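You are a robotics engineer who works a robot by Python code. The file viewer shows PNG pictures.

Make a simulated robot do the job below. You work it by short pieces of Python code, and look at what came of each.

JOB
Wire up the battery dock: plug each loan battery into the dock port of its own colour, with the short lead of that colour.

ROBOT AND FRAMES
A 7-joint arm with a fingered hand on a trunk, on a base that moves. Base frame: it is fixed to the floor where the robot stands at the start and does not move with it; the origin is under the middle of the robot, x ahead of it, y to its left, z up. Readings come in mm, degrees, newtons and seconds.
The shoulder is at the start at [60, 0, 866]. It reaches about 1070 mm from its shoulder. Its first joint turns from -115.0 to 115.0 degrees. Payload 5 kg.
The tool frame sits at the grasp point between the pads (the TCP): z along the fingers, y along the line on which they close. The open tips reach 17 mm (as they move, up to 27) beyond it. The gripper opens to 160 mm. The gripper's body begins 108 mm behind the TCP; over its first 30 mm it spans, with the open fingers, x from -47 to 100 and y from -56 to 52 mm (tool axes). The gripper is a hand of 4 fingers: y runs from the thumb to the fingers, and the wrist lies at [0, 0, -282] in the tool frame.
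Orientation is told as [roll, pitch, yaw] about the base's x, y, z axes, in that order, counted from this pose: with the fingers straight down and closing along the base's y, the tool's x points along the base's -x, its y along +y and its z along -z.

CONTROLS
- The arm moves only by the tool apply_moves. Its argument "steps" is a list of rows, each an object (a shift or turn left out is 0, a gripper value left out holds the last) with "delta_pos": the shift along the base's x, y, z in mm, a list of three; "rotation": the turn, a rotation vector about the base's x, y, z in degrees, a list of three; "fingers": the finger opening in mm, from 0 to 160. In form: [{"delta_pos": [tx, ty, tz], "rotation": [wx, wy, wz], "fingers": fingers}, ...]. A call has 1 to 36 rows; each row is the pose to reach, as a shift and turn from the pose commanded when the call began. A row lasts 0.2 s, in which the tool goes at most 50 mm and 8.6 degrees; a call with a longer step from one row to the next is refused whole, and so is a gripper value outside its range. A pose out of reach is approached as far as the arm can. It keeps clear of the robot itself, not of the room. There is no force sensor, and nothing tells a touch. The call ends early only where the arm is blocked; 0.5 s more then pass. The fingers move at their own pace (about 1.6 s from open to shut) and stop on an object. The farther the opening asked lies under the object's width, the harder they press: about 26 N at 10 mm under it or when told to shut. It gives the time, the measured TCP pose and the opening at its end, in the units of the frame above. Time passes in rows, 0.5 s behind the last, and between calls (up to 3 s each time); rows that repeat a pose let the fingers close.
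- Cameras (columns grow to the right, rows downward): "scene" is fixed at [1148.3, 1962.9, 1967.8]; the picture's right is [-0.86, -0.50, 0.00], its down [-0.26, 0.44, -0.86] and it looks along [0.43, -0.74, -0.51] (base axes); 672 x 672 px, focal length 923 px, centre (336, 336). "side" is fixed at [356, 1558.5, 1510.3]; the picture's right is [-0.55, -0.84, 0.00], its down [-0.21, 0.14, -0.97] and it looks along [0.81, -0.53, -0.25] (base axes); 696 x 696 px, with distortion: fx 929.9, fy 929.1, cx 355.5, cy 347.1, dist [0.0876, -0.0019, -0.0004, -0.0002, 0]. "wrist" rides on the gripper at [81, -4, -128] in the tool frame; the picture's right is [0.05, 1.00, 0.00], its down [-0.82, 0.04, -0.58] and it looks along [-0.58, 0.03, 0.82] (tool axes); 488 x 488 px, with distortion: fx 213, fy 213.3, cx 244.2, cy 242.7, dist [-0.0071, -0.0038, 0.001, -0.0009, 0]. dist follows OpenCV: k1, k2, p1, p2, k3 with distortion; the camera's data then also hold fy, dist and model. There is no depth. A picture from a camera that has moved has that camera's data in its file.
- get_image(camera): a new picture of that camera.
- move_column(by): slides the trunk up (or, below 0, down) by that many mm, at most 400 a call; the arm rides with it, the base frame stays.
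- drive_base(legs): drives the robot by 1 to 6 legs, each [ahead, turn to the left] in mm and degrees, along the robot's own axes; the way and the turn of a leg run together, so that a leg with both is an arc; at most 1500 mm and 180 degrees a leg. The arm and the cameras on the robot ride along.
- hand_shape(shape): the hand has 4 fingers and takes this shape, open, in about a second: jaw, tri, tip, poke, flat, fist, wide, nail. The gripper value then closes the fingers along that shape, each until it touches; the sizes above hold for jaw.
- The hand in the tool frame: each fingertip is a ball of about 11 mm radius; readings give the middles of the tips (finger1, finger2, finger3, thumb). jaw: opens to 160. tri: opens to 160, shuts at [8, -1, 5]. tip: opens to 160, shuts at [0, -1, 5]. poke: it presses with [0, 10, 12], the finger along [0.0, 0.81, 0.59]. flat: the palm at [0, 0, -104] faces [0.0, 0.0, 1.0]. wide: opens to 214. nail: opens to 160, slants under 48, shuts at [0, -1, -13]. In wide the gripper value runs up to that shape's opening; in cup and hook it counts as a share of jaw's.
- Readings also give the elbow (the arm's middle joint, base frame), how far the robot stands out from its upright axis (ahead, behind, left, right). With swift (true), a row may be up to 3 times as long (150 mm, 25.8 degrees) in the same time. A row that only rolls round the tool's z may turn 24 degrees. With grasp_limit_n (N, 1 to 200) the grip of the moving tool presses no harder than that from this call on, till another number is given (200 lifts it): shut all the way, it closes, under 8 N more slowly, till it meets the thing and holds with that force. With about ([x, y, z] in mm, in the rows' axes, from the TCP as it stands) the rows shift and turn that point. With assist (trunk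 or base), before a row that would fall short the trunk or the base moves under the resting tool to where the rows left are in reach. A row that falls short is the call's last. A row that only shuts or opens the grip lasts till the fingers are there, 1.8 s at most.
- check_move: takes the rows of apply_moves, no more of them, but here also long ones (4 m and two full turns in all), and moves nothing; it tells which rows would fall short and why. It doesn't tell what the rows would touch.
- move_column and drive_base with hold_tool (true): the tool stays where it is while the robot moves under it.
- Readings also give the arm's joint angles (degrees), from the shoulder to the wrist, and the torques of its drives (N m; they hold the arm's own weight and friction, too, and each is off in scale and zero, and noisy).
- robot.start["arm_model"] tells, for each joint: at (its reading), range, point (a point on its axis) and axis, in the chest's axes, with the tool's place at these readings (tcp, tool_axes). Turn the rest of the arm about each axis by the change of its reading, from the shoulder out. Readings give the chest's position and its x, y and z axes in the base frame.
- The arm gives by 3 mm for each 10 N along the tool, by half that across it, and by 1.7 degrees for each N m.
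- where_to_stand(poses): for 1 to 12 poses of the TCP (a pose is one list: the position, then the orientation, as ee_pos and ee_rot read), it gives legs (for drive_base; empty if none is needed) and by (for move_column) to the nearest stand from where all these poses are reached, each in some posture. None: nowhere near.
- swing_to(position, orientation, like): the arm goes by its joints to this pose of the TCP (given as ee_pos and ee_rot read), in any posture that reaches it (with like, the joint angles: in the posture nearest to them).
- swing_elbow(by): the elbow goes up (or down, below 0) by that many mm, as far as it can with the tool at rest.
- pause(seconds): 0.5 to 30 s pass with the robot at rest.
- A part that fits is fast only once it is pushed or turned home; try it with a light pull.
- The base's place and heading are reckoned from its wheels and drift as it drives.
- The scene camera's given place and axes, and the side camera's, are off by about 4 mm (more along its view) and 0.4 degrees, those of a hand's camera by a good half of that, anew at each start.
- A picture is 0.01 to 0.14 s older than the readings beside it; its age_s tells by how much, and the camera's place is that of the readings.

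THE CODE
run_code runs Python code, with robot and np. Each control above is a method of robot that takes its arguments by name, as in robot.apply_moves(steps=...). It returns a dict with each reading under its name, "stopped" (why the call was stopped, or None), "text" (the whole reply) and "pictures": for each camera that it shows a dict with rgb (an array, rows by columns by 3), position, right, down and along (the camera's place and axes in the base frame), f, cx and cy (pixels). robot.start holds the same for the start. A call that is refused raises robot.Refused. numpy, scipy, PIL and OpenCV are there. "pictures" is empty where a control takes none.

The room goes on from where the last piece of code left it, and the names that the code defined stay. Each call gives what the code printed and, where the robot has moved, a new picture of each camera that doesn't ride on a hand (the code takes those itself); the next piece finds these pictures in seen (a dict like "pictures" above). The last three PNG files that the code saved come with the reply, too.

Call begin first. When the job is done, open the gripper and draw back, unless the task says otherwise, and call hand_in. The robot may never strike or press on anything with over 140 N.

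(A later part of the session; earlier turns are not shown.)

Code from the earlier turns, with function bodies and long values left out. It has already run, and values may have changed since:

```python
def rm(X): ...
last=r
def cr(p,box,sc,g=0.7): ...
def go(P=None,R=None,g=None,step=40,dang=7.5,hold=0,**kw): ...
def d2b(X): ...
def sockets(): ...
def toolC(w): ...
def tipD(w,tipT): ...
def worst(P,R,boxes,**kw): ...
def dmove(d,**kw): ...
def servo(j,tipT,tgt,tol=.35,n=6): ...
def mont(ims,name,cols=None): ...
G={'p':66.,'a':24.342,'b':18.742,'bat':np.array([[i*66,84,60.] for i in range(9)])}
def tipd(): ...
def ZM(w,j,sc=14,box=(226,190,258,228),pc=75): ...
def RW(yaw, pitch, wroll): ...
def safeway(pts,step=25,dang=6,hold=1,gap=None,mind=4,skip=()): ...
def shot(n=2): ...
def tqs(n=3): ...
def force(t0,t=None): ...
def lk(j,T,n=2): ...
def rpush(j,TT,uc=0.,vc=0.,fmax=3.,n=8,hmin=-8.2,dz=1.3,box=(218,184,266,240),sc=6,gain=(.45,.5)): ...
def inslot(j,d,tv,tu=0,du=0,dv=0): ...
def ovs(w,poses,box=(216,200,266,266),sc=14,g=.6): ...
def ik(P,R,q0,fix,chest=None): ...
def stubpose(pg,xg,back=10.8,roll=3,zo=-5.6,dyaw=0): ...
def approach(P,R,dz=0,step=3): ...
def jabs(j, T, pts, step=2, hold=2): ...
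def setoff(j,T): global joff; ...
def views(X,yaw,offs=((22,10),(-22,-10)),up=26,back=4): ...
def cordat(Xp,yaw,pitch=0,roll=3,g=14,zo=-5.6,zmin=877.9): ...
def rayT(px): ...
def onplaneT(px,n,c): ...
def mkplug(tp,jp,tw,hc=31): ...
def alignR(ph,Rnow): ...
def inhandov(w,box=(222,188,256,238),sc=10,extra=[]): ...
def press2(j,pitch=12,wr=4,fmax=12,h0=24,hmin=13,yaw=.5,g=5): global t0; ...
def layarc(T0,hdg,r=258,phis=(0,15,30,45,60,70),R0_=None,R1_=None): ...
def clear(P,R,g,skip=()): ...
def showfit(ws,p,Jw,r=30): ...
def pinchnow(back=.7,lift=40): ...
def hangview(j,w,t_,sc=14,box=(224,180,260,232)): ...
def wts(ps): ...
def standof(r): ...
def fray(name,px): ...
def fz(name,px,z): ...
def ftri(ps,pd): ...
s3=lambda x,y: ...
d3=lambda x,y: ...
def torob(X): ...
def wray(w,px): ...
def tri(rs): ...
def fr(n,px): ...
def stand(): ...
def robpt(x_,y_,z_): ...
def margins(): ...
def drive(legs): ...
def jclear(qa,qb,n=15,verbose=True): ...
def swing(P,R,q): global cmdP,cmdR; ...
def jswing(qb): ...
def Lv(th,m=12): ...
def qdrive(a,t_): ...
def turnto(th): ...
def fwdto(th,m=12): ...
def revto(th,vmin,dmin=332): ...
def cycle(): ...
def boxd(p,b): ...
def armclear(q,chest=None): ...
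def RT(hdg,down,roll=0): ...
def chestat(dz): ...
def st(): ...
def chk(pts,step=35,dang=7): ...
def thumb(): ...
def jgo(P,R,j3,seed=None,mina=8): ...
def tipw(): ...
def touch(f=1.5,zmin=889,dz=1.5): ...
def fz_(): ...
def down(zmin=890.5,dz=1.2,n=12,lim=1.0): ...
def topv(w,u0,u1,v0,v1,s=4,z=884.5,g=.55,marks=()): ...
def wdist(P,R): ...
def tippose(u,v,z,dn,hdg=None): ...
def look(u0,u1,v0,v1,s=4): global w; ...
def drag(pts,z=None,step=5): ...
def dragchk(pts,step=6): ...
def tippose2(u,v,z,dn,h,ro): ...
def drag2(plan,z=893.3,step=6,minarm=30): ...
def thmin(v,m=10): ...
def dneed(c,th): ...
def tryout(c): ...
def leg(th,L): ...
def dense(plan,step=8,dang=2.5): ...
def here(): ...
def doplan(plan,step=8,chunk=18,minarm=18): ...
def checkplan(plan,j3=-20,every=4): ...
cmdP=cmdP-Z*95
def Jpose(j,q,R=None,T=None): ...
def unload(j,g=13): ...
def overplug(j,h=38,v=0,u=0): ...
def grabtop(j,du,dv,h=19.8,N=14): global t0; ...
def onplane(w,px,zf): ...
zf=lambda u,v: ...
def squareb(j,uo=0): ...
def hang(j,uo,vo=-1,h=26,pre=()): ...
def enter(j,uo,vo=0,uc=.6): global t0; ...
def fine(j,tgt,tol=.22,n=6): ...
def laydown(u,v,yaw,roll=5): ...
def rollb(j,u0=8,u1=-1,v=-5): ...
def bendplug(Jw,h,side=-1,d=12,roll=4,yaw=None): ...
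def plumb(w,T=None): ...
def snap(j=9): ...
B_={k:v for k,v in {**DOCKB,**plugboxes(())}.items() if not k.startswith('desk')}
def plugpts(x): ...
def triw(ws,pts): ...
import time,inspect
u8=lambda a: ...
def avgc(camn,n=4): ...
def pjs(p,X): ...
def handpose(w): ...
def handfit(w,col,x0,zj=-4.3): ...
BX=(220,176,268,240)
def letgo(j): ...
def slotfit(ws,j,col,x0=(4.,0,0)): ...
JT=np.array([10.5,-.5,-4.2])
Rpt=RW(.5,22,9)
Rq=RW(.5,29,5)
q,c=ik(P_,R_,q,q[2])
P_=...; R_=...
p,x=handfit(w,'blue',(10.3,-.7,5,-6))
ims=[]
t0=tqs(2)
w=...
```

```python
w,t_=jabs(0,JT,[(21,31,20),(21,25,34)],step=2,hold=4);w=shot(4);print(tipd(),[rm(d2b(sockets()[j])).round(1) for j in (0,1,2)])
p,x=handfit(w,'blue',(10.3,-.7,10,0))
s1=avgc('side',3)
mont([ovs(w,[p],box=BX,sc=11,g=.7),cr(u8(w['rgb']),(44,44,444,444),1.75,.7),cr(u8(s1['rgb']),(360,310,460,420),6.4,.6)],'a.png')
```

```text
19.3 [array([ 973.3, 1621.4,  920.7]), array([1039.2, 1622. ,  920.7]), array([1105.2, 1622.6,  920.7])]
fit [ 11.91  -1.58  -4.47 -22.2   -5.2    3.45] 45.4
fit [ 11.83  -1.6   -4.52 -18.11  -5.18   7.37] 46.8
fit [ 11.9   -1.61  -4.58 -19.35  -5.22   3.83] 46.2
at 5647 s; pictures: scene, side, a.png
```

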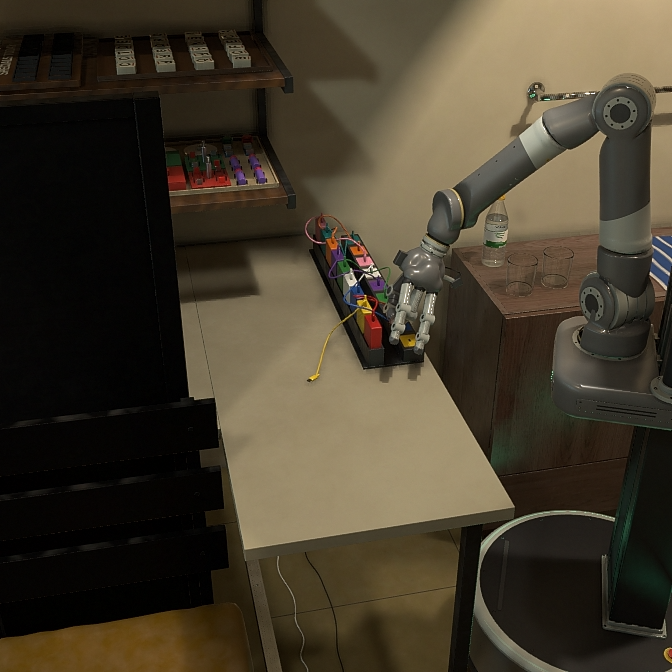

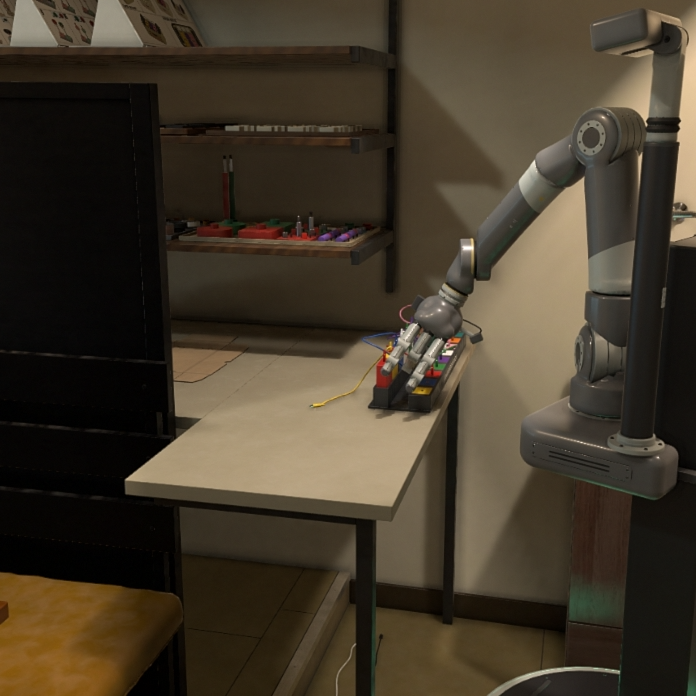

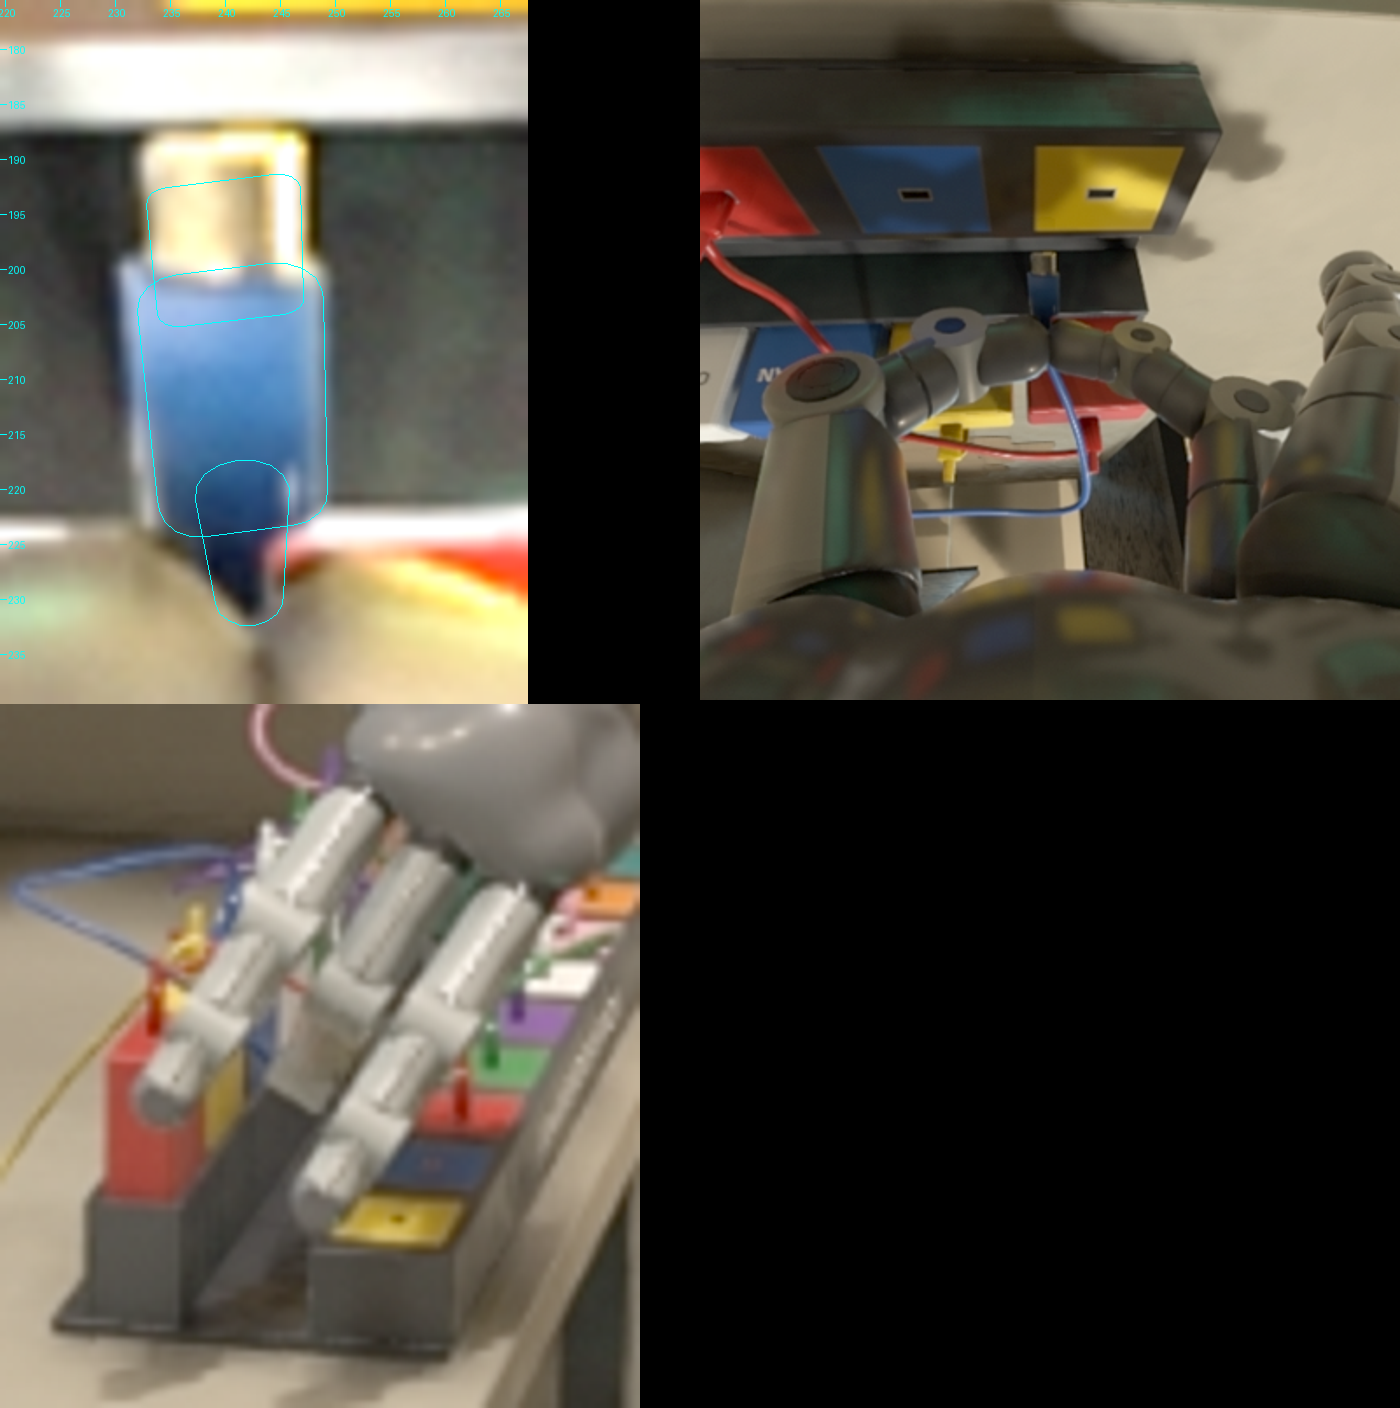

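```python
JT=np.array([10.4,-1.2,-4.2]);Rpt=RW(.5,26,8)
safeway([Jpose(1,(0,21,34),R=Rpt,T=JT),Jpose(1,(0,21,24),R=Rpt,T=JT)],step=5,dang=3,hold=2,skip=(1,));setoff(1,JT);st()
w,t_=servo(1,JT,(0,20.5,14.5),tol=.4,n=4);print(t_);w=shot(3);BX2=(222,176,262,232)
mont([ZM(w,1,12,BX2,pc=90),ovs(w,[inslot(1,-2,60,0,dv=0)],box=BX2,sc=12,g=.7)],'a.png')
```

```text
min dock ('bats', 2.0, [-30, 100, 4]) [1037.89 1654.17  955.65] furn ('bracket', 222.9, [-20, -26, -125]) [1037.89 1654.17  955.65]
Traceback (most recent call last):
  File "code880", line 2, in <module>
    safeway([Jpose(1,(0,21,34),R=Rpt,T=JT),Jpose(1,(0,21,24),R=Rpt,T=JT)],step=5,dang=3,hold=2,skip=(1,));setoff(1,JT);st()
    ~~~~~~~^^^^^^^^^^^^^^^^^^^^^^^^^^^^^^^^^^^^^^^^^^^^^^^^^^^^^^^^^^^^^^^^^^^^^^^^^^^^^^^^^^^^^^^^^^^^^^
  File "code237", line 8, in safeway
    if ds[i][1]<mind or df[k][1]<8: raise RuntimeError('not clear')
                                    ^^^^^^^^^^^^^^^^^^^^^^^^^^^^^^^
RuntimeError: not clear
at 5647 s; pictures: none, as the robot has not moved
```

```python
Rpt=RW(3.5,25,8)
safeway([Jpose(1,(0,19,34),R=Rpt,T=JT),Jpose(1,(0,20,24),R=Rpt,T=JT)],step=5,dang=3,hold=2,skip=(1,));setoff(1,JT);st()
w,t_=servo(1,JT,(0,20.5,14.),tol=.4,n=4);print(t_);w=shot(3);BX2=(222,176,262,232)
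mont([ZM(w,1,12,BX2,pc=90),ovs(w,[inslot(1,-2,60,0,dv=0)],box=BX2,sc=12,g=.7)],'a.png')
```

```text
min dock ('bats', 8.3, [-30, 100, 4]) [1037.3  1653.1   945.53] furn ('bracket', 221.0, [-20, -26, -125]) [1037.31 1652.1   955.53]
joff [ 0.63 -0.7  -1.72] [-0.64 20.7  25.75]
[  51.4    9.5   37.1  126.9   19.6   41.7 -166.7] elbow [ 899. 1283. 1445.] arm (np.float64(63.0), 'wrist', 'cords') chest 1069.2
[ 0.04 19.85 13.69]
at 5660 s; pictures: scene, side, a.png
```

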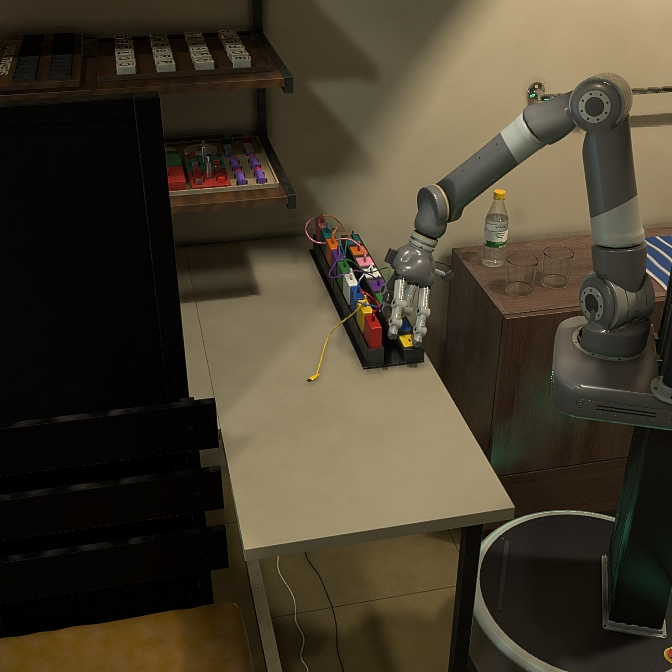

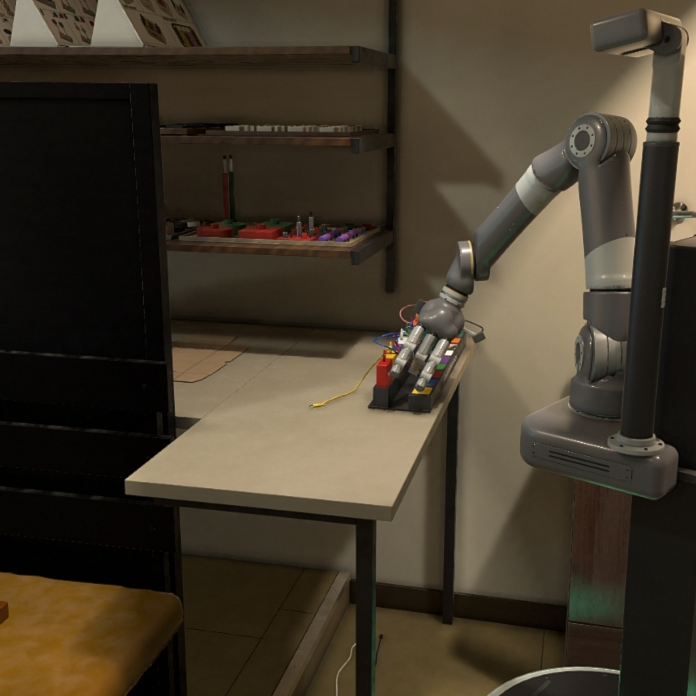

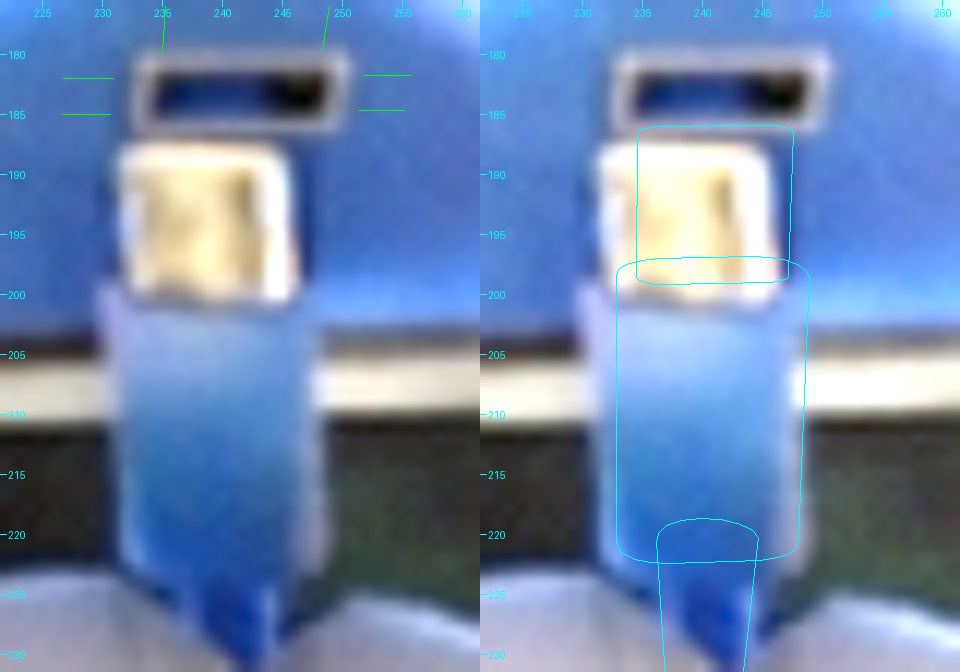

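```python
ims=[];t0=tqs(2)
for jq in ((-1.8,20.8,11.5),(-1.8,20.8,9.5)):
    w,t_=servo(1,JT,jq,tol=.45,n=3);print(t_,force(t0));ims.append(ZM(shot(2),1,12,BX2,pc=90))
mont(ims,'a.png')
```

```text
[-1.84 20.61 11.11] [-0.1   0.75 -1.17]
[-1.83 20.64  9.88] [-0.13  0.12 -1.47]
at 5661 s; pictures: scene, side, a.png
```

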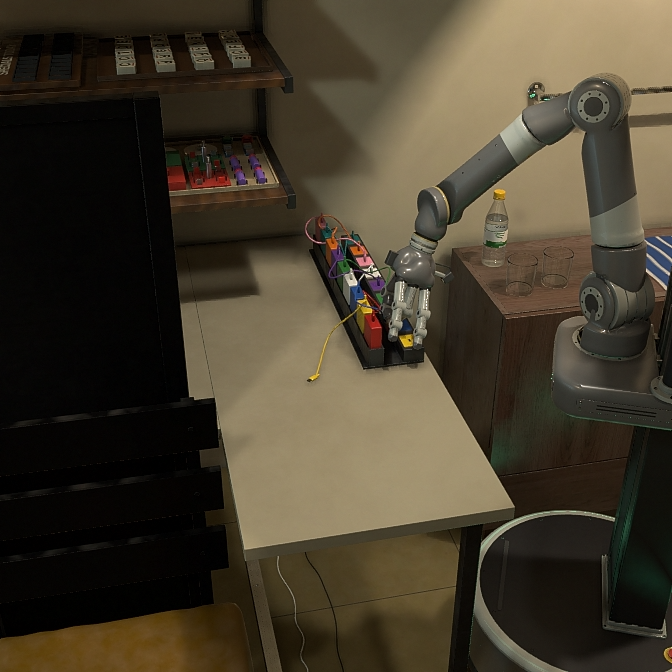

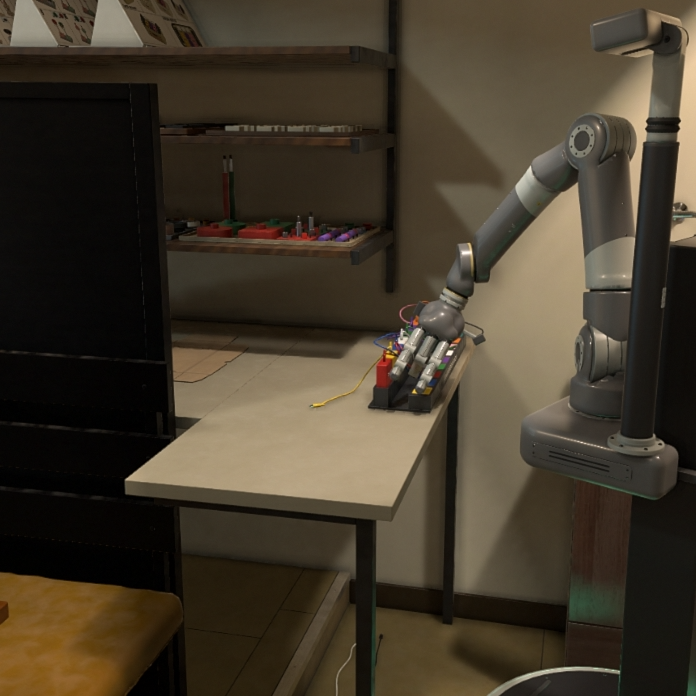

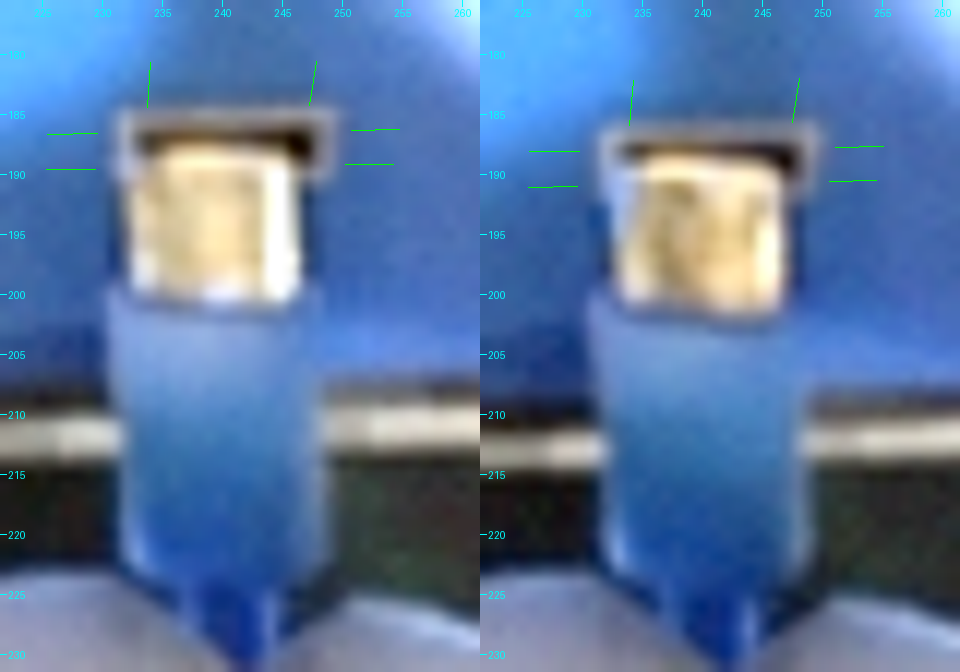

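```python
ims=[];setoff(1,JT);t0=tqs(3)
rad=22.0
def arcstep(th,du,rad):
    w,t_=jabs(1,JT,[(du,rad*np.cos(np.radians(th)),rad*np.sin(np.radians(th)))],step=1.,hold=2);F=force(t0,tqs(2));Fr=-(F[1]*np.cos(np.radians(th))+F[2]*np.sin(np.radians(th)))
    print(th,round(rad,1),t_,F,round(Fr,1));return w,t_,Fr
for th in (26,31,37,44,52):
    w,t_,Fr=arcstep(th,-1.8+(th-26)/64*1.8,rad);ims.append(ZM(w,1,8,BX2,pc=90));rad-=np.clip((2.5-Fr)*.2,-.8,.45)
    if Fr>7:break
mont(ims,'a.png')
```

```text
joff [ 1.47  0.11 -0.91] [-1.82 20.65  9.88]
26 22.0 [-1.53 20.01  9.32] [ 0.   -0.38  0.79] -0.0
31 21.6 [-0.73 18.4  10.97] [ 0.08  0.06 -0.11] 0.0
37 21.1 [-1.25 16.58 12.82] [ 0.1   0.05 -0.1 ] 0.0
44 20.7 [-0.63 14.38 13.83] [ 0.16 -0.07 -0.11] 0.1
52 20.2 [-1.08 12.81 15.52] [ 0.04  0.24 -0.42] 0.2
at 5673 s; pictures: scene, side, a.png
```

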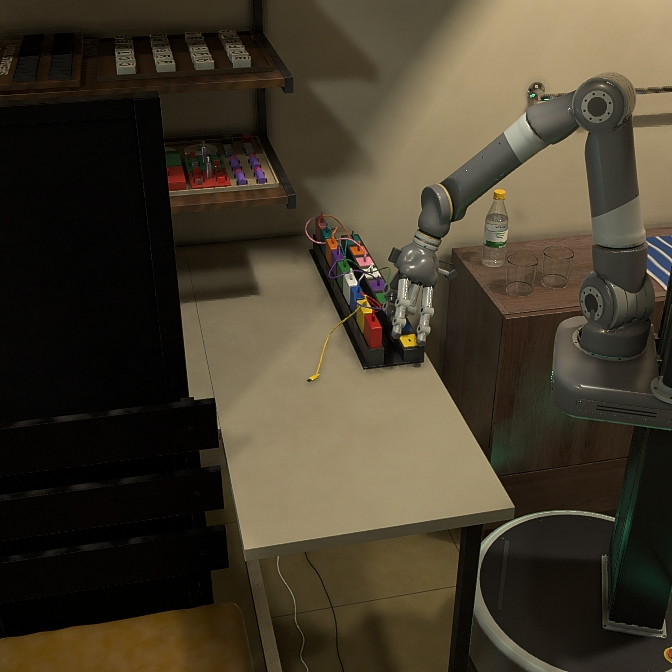

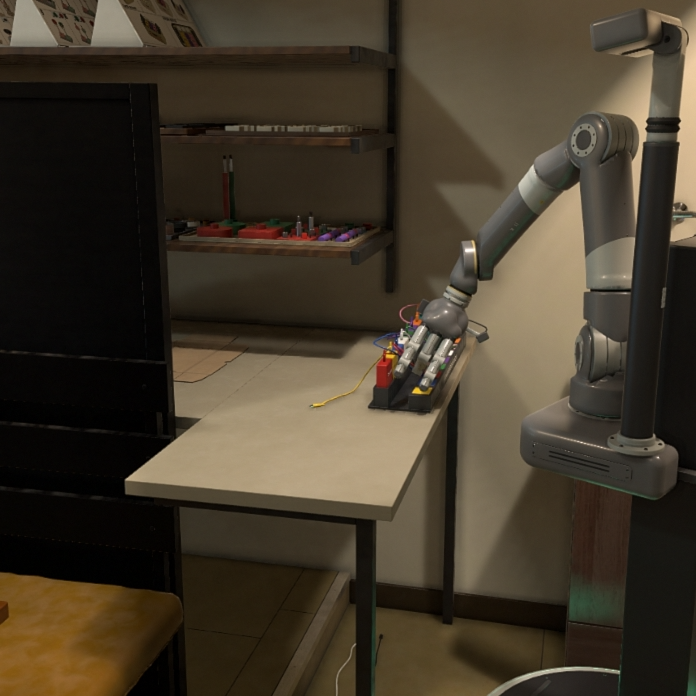

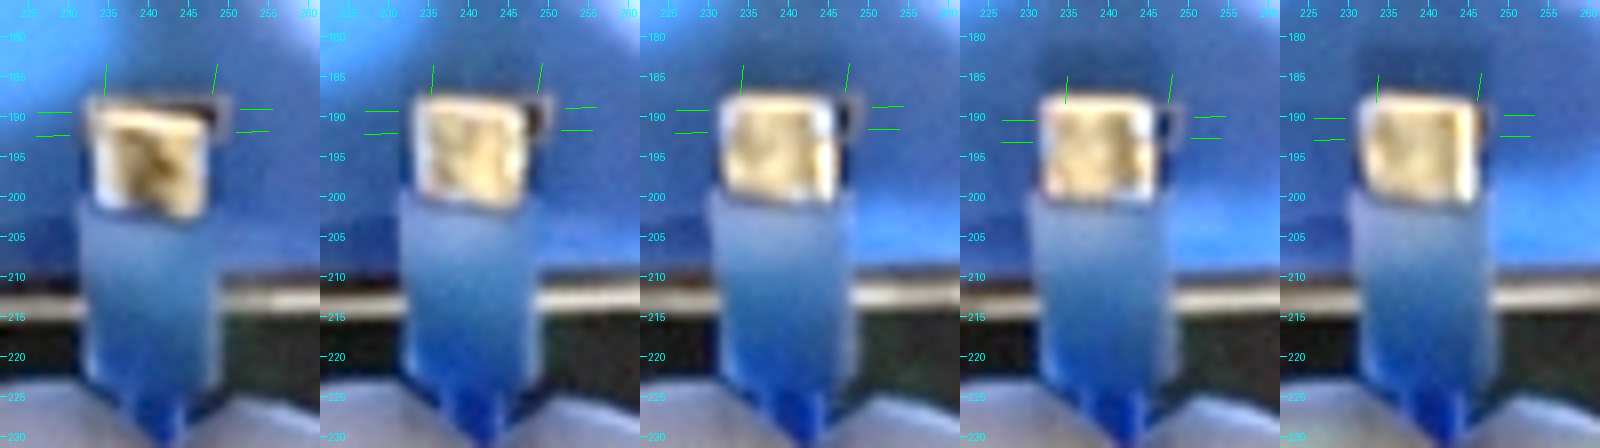

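```python
safeway([Jpose(1,(0,12,32),R=Rpt,T=JT),Jpose(1,(-30,15,36),R=Rq,T=JT),Jpose(0,(12,45,32),R=Rq,T=JT),Jpose(0,(12,50,22),R=Rq,T=JT)],step=5,dang=3,hold=2,mind=3.5);setoff(0,JT)
w,t_=jabs(0,JT,[(12,50.5,7.5)],step=2,hold=3);t0=tqs(3);print(t_);ims=[ovs(w,[],box=BX2,sc=7,g=.6)]
dv=50.5
for k in range(8):
    dv-=.9;w,t_=jabs(0,JT,[(12,dv,7.5)],step=1,hold=1);F=force(t0,tqs(2));print(dv,t_,F)
    if F[1]<-2:break
ims.append(ovs(w,[],box=BX2,sc=7,g=.6));mont(ims,'a.png')
```

```text
min dock ('bats', 5.4, [0, -33, -13]) [ 983.65 1682.66  944.16] furn ('bracket', 227.1, [-20, -26, -125]) [1037.37 1645.1   953.53]
joff [ 0.88  0.36 -1.66] [11.11 49.65 23.61]
[12.22 50.51  7.19]
49.6 [12.28 50.55  7.21] [-0.07  0.27  0.01]
48.7 [11.67 48.44  7.17] [ 0.02 -0.02 -0.06]
47.800000000000004 [11.57 47.71  6.99] [ 0.02  0.19 -0.26]
46.900000000000006 [11.33 46.8   6.91] [-0.07  0.24 -0.24]
46.00000000000001 [12.15 45.7   6.83] [-0.09  0.44 -0.68]
45.10000000000001 [11.89 44.82  6.71] [-0.1   0.32 -0.54]
44.20000000000001 [11.68 43.85  7.66] [-0.03  0.54 -1.22]
43.30000000000001 [11.48 43.33  6.87] [-0.12  0.15 -0.43]
at 5694 s; pictures: scene, side, a.png
```

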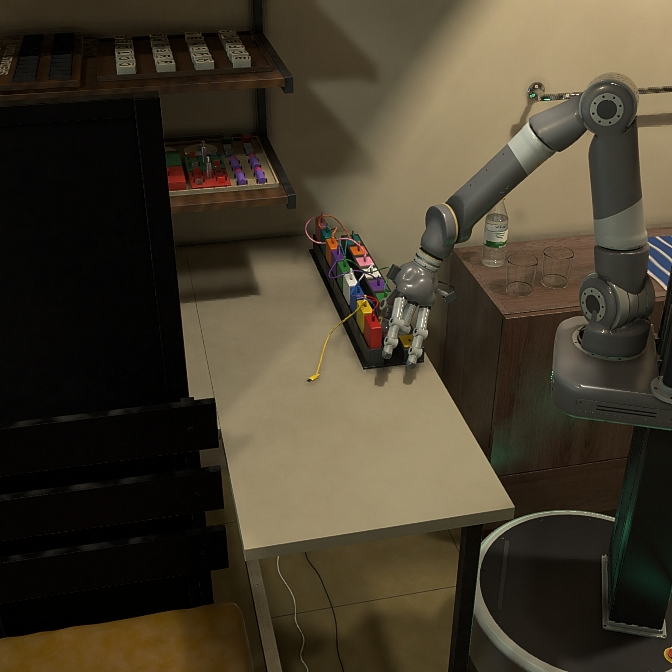

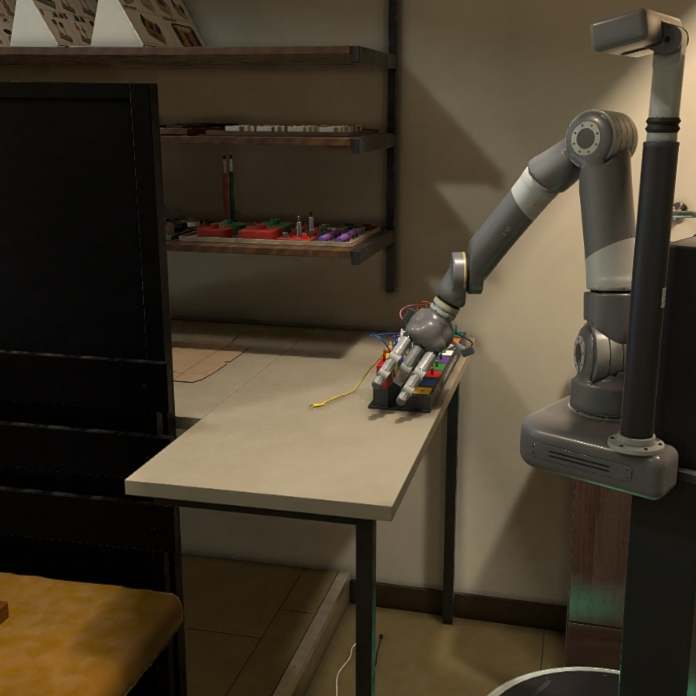

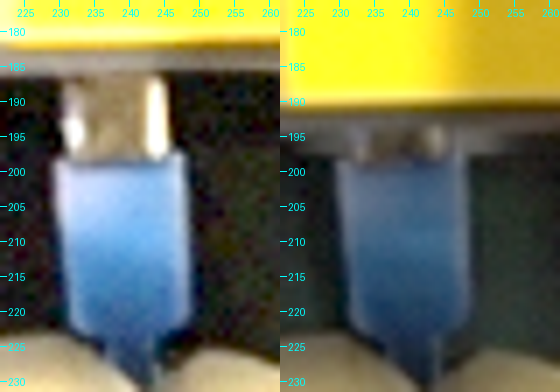

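```python
ims=[];hh=7.5
for k in range(16):
    if F[1]<-3: hh+=1.2
    elif F[1]<-1.2: hh+=1.;dv-=.7
    else: dv-=1.3;hh+=.15
    w,t_=jabs(0,JT,[(12,dv,hh)],step=1.5,hold=1);F=force(t0,tqs(2));print(round(dv,1),round(hh,1),t_,F)
    if k%2:ims.append(ovs(w,[],box=BX2,sc=6,g=.6))
    if dv<28.5 or hh>17 or F[1]<-8:break
ims.append(ovs(w,[],box=BX2,sc=6,g=.6));mont(ims,'a.png')
```

```text
42.0 7.7 [10.89 42.31  7.14] [-0.12  0.45 -0.95]
40.7 7.8 [11.59 40.99  7.78] [-0.01  0.13 -1.3 ]
39.4 8.0 [11.36 39.7   7.39] [-0.16 -0.15 -0.45]
38.1 8.1 [12.17 38.42  7.45] [-0.1   0.   -0.63]
36.8 8.3 [11.44 36.54  7.13] [-0.02 -0.25 -0.61]
35.5 8.4 [12.15 35.48  8.02] [ 0.17  0.03 -1.56]
34.2 8.6 [11.94 34.26  7.73] [-0.16  0.08 -0.79]
32.9 8.7 [11.29 32.26  8.79] [ 0.04  0.6  -1.84]
31.6 8.9 [11.17 31.32  8.74] [-0.35  0.92 -1.38]
30.3 9.0 [12.11 30.2   8.49] [-0.1   0.98 -1.69]
29.0 9.2 [11.65 28.91  7.59] [-0.32  0.68 -1.49]
27.7 9.3 [11.41 27.52  7.5 ] [-0.25  0.49 -1.11]
at 5706 s; pictures: scene, side, a.png
```

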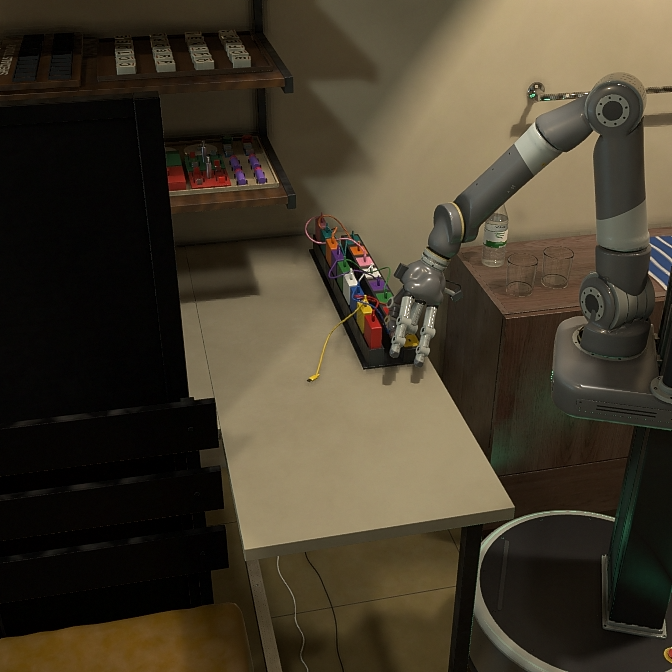

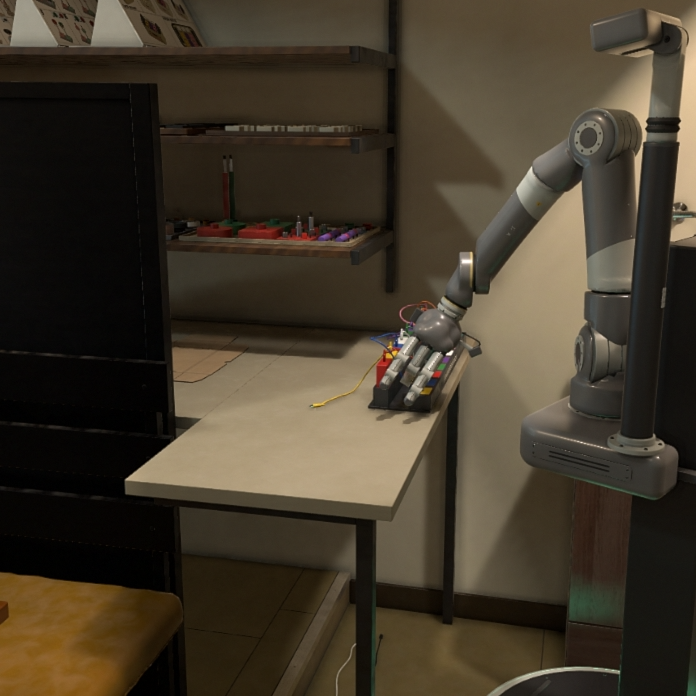

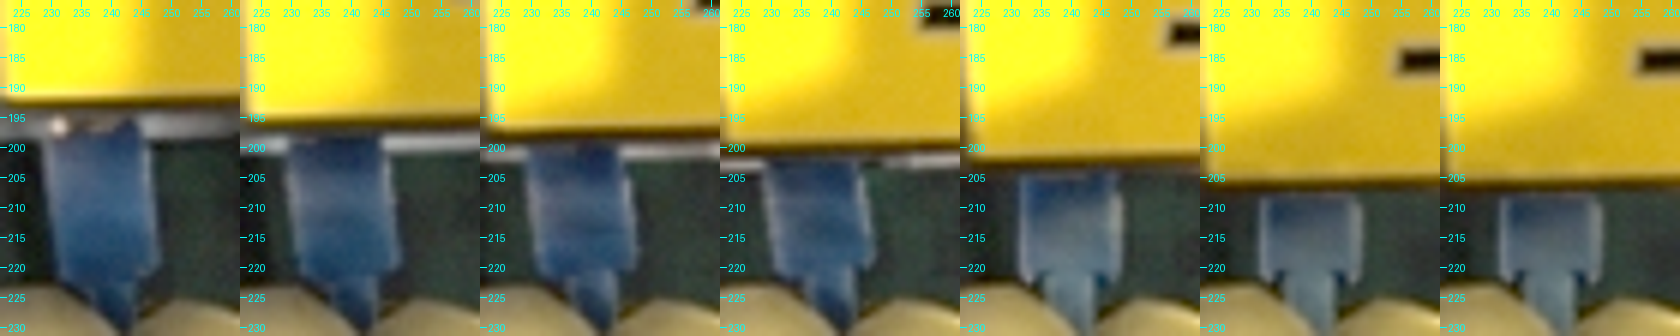

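```python
w,t_=jabs(0,JT,[(12,26,10)],step=1,hold=2);print(t_,force(t0,tqs(2)));ims=[ovs(w,[],box=BX2,sc=9,g=.6)]
w,t_=jabs(0,JT,[(12,26.5,18),(12,27,32)],step=2,hold=2);ims.append(ovs(w,[],box=BX2,sc=9,g=.6))
Rpt=RW(.5,24,8.5)
safeway([Jpose(1,(-20,5,40),R=Rpt,T=JT),Jpose(1,(0,-1,32),R=Rpt,T=JT)],step=4,dang=2,hold=3,skip=(1,));setoff(1,JT);w=shot(3)
p,x=handfit(w,'blue',(10.8,-1,64,0));ims.append(ovs(w,[p],box=BX2,sc=9,g=.7));mont(ims,'a.png');print(tipd())
```

```text
[11.1  26.49  8.26] [-0.22  0.46 -1.16]
min dock ('bar', 20.3, [30, 100, 4]) [1038.03 1632.19  953.27] furn ('bracket', 236.9, [-20, -26, -125]) [1038.03 1632.19  953.27]
joff [ 0.85  0.6  -0.19] [-0.89 -1.6  32.17]
fit [  8.53  -1.05  -4.32  28.34 -13.94  34.09] 53.1
fit [  8.56  -1.03  -4.34  30.53 -14.36  33.96] 51.7
fit [  8.64  -1.05  -4.32  35.59 -14.96  32.49] 46.3
19.3
at 5715 s; pictures: scene, side, a.png
```

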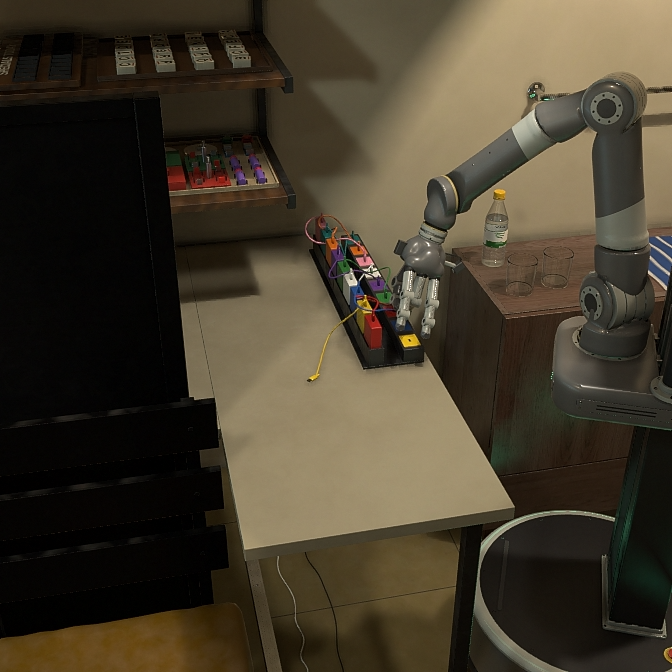

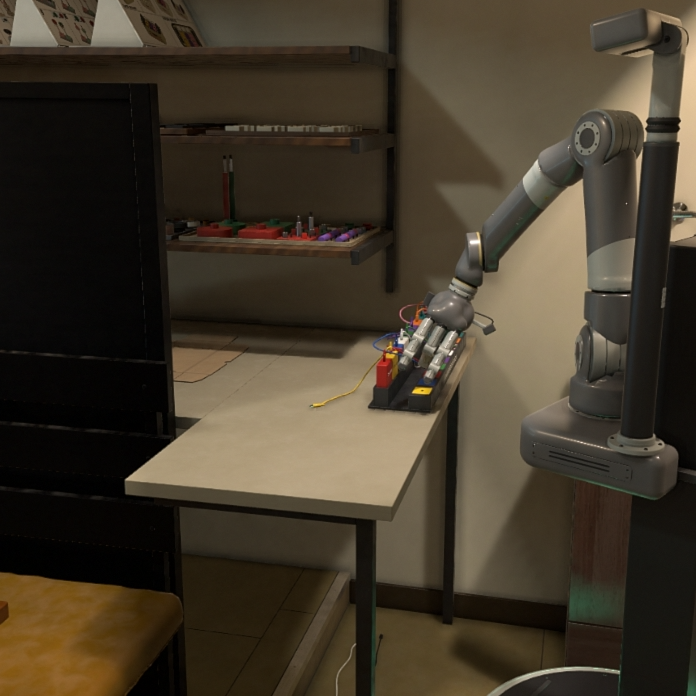

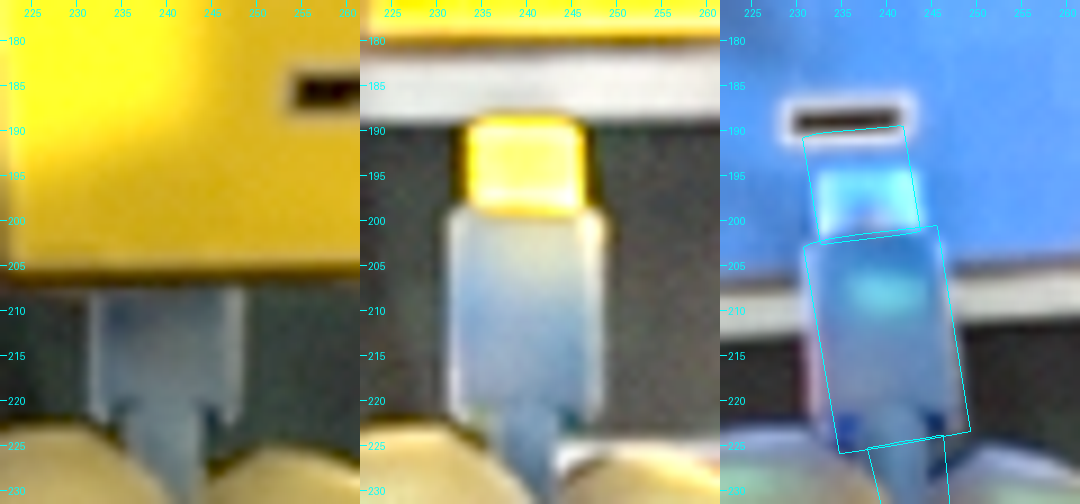

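```python
JT=np.array([10.6,-2.,-4.2])
w,t_=servo(1,JT,(0.,0.,25),tol=.4,n=4);go(cmdP,hold=4);w=shot(4);t_=tipD(w,JT)-sockets()[1];print(t_)
mont([ZM(w,1,12,BX2,pc=80),ovs(w,[inslot(1,23.1-t_[2],0,0,du=0,dv=0)],box=BX2,sc=12,g=.7)],'a.png')
```

```text
[ 0.1  -0.06 24.96]
at 5718 s; pictures: scene, side, a.png
```

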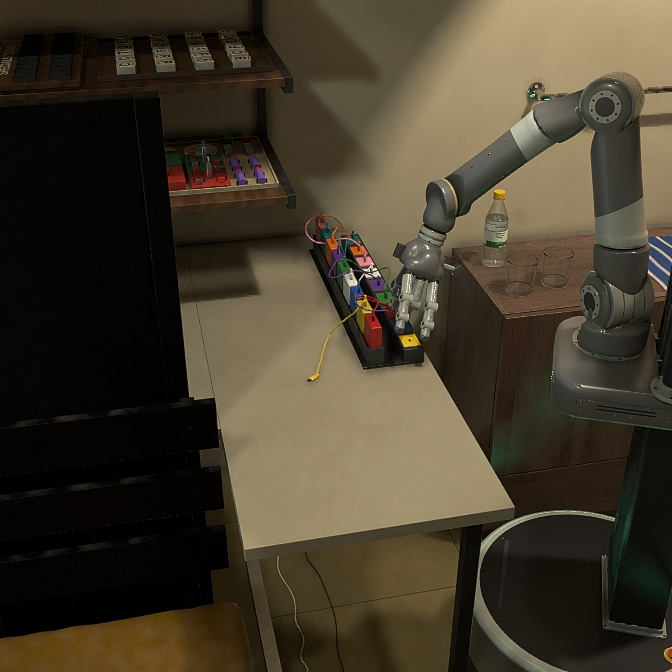

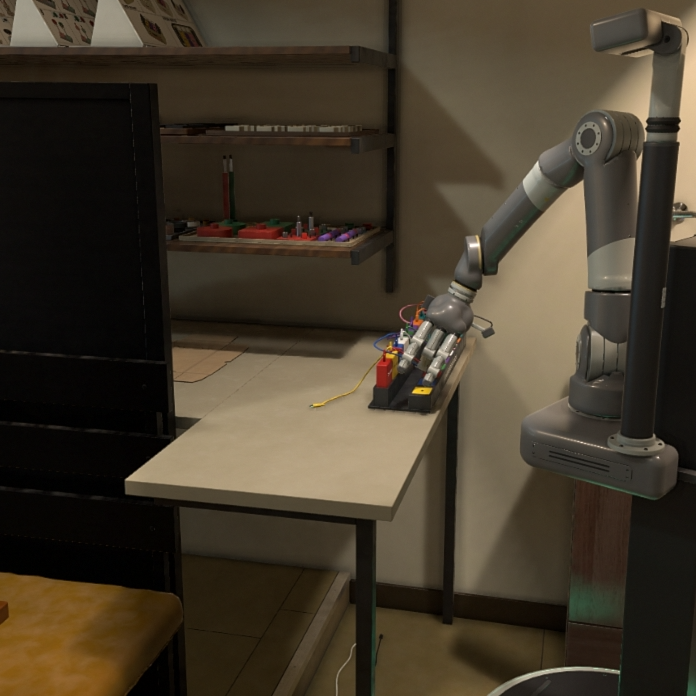

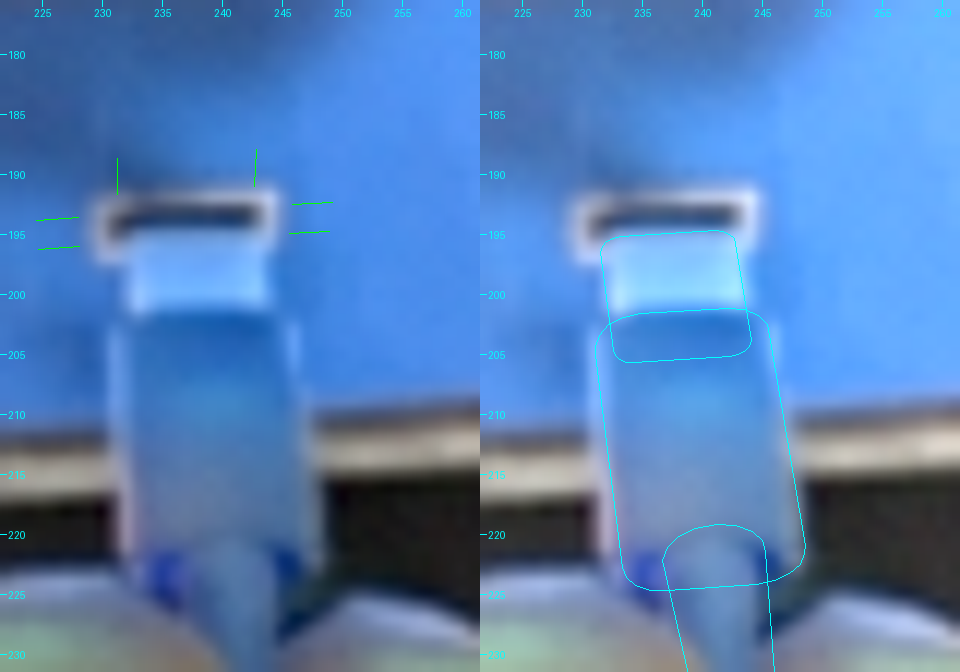

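```python
def lowerin(j,uc,vc,n=3):
    global t0
    ims=[];w,t_=servo(j,JT,(uc,vc,24.),tol=.3,n=5);print(t_);ims.append(ZM(shot(2),j,8,BX2,pc=80));t0=tqs(3)
    for k in range(n):
        dmove([(uc-t_[0])*.5,(vc-t_[1])*.5,-1.0]);w,t_=lk(j,JT,2);print(t_,force(t0));ims.append(ZM(w,j,8,BX2,pc=80))
    mont(ims,'a.png')
lowerin(1,.65,.15)
```

```text
[ 0.28  0.91 24.99]
[ 1.09 -0.62 23.42] [-0.14 -0.52 -0.34]
[ 0.54 -0.27 22.65] [-0.27 -0.31 -2.01]
[ 0.79 -0.34 22.12] [-0.36 -0.76 -1.63]
at 5724 s; pictures: scene, side, a.png
```

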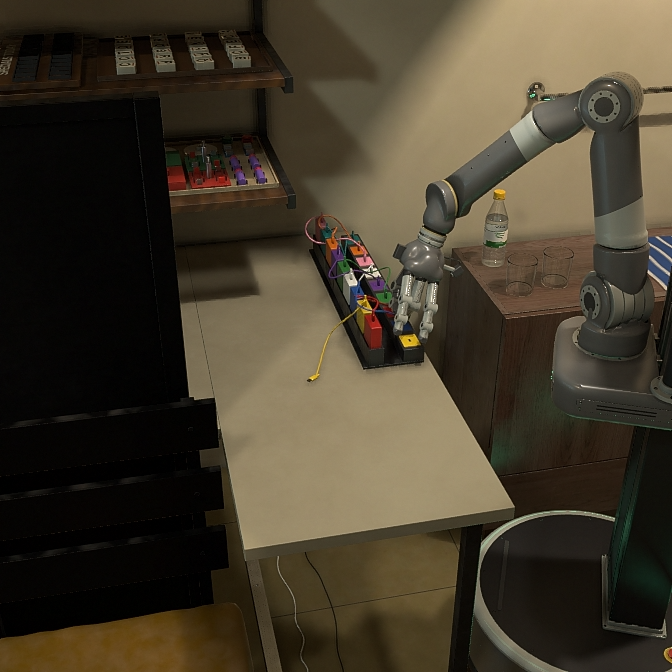

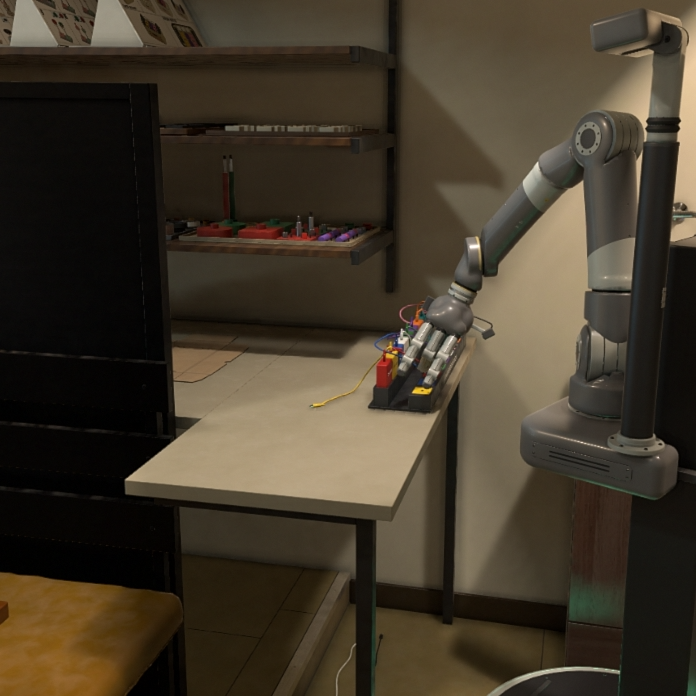

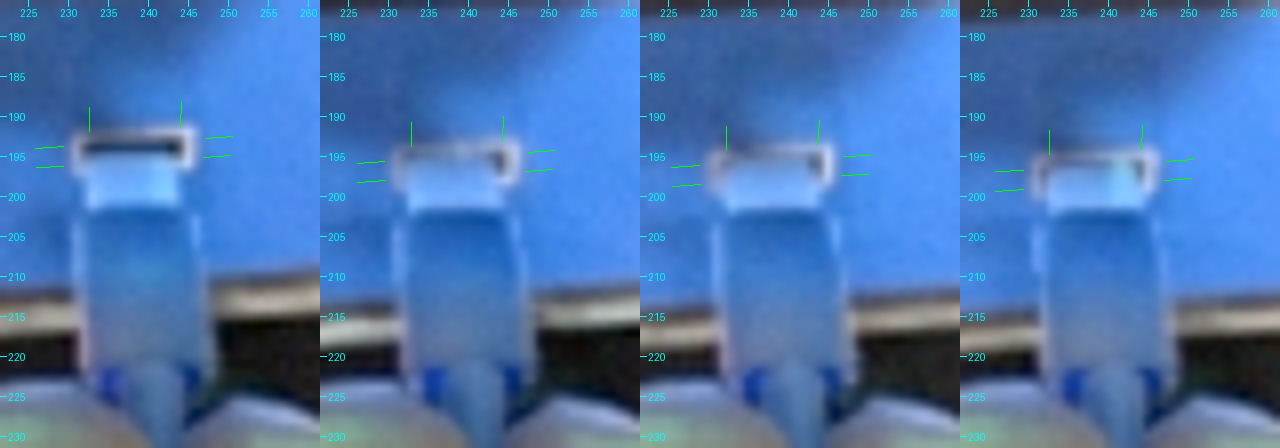

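```python
ims=rpush(1,JT,-.2,.2,fmax=9,hmin=12,n=9,box=BX2,sc=5);w=shot(3);ims.append(ovs(w,[inslot(1,3,0,0)],box=BX2,sc=5,g=.7));mont(ims,'a.png');Pm,Rm=toolC(w);print(worst(Pm,Rm,B_,gap=2,shut=True,shape='nail'),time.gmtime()[3:6])
```

```text
[ 1.27  0.11 20.92] [-1.49 -2.29 -2.54] 19.3
[ 0.94 -0.07 20.89] [-1.72 -1.87 -3.91] 19.3
[ 0.46  1.25 20.36] [-1.92 -3.11 -5.13] 19.3
[ 0.56  0.7  19.55] [-2.44 -3.76 -6.17] 19.3
[ 0.05 -0.36 18.85] [-2.74 -3.13 -8.06] 19.3
[-0.01  0.37 18.5 ] [-2.85 -4.48 -8.1 ] 19.3
[-0.57  0.19 15.74] [-2.   -2.43 -7.96] 19.3
[ 0.02 -0.01 14.76] [-2.23 -4.06 -7.2 ] 19.3
[ 0.77  0.69 13.87] [-2.53 -3.13 -8.42] 19.3
('bar', 1.9, [30, 100, 4]) (13, 32, 14)
at 5729 s; pictures: scene, side, a.png
```

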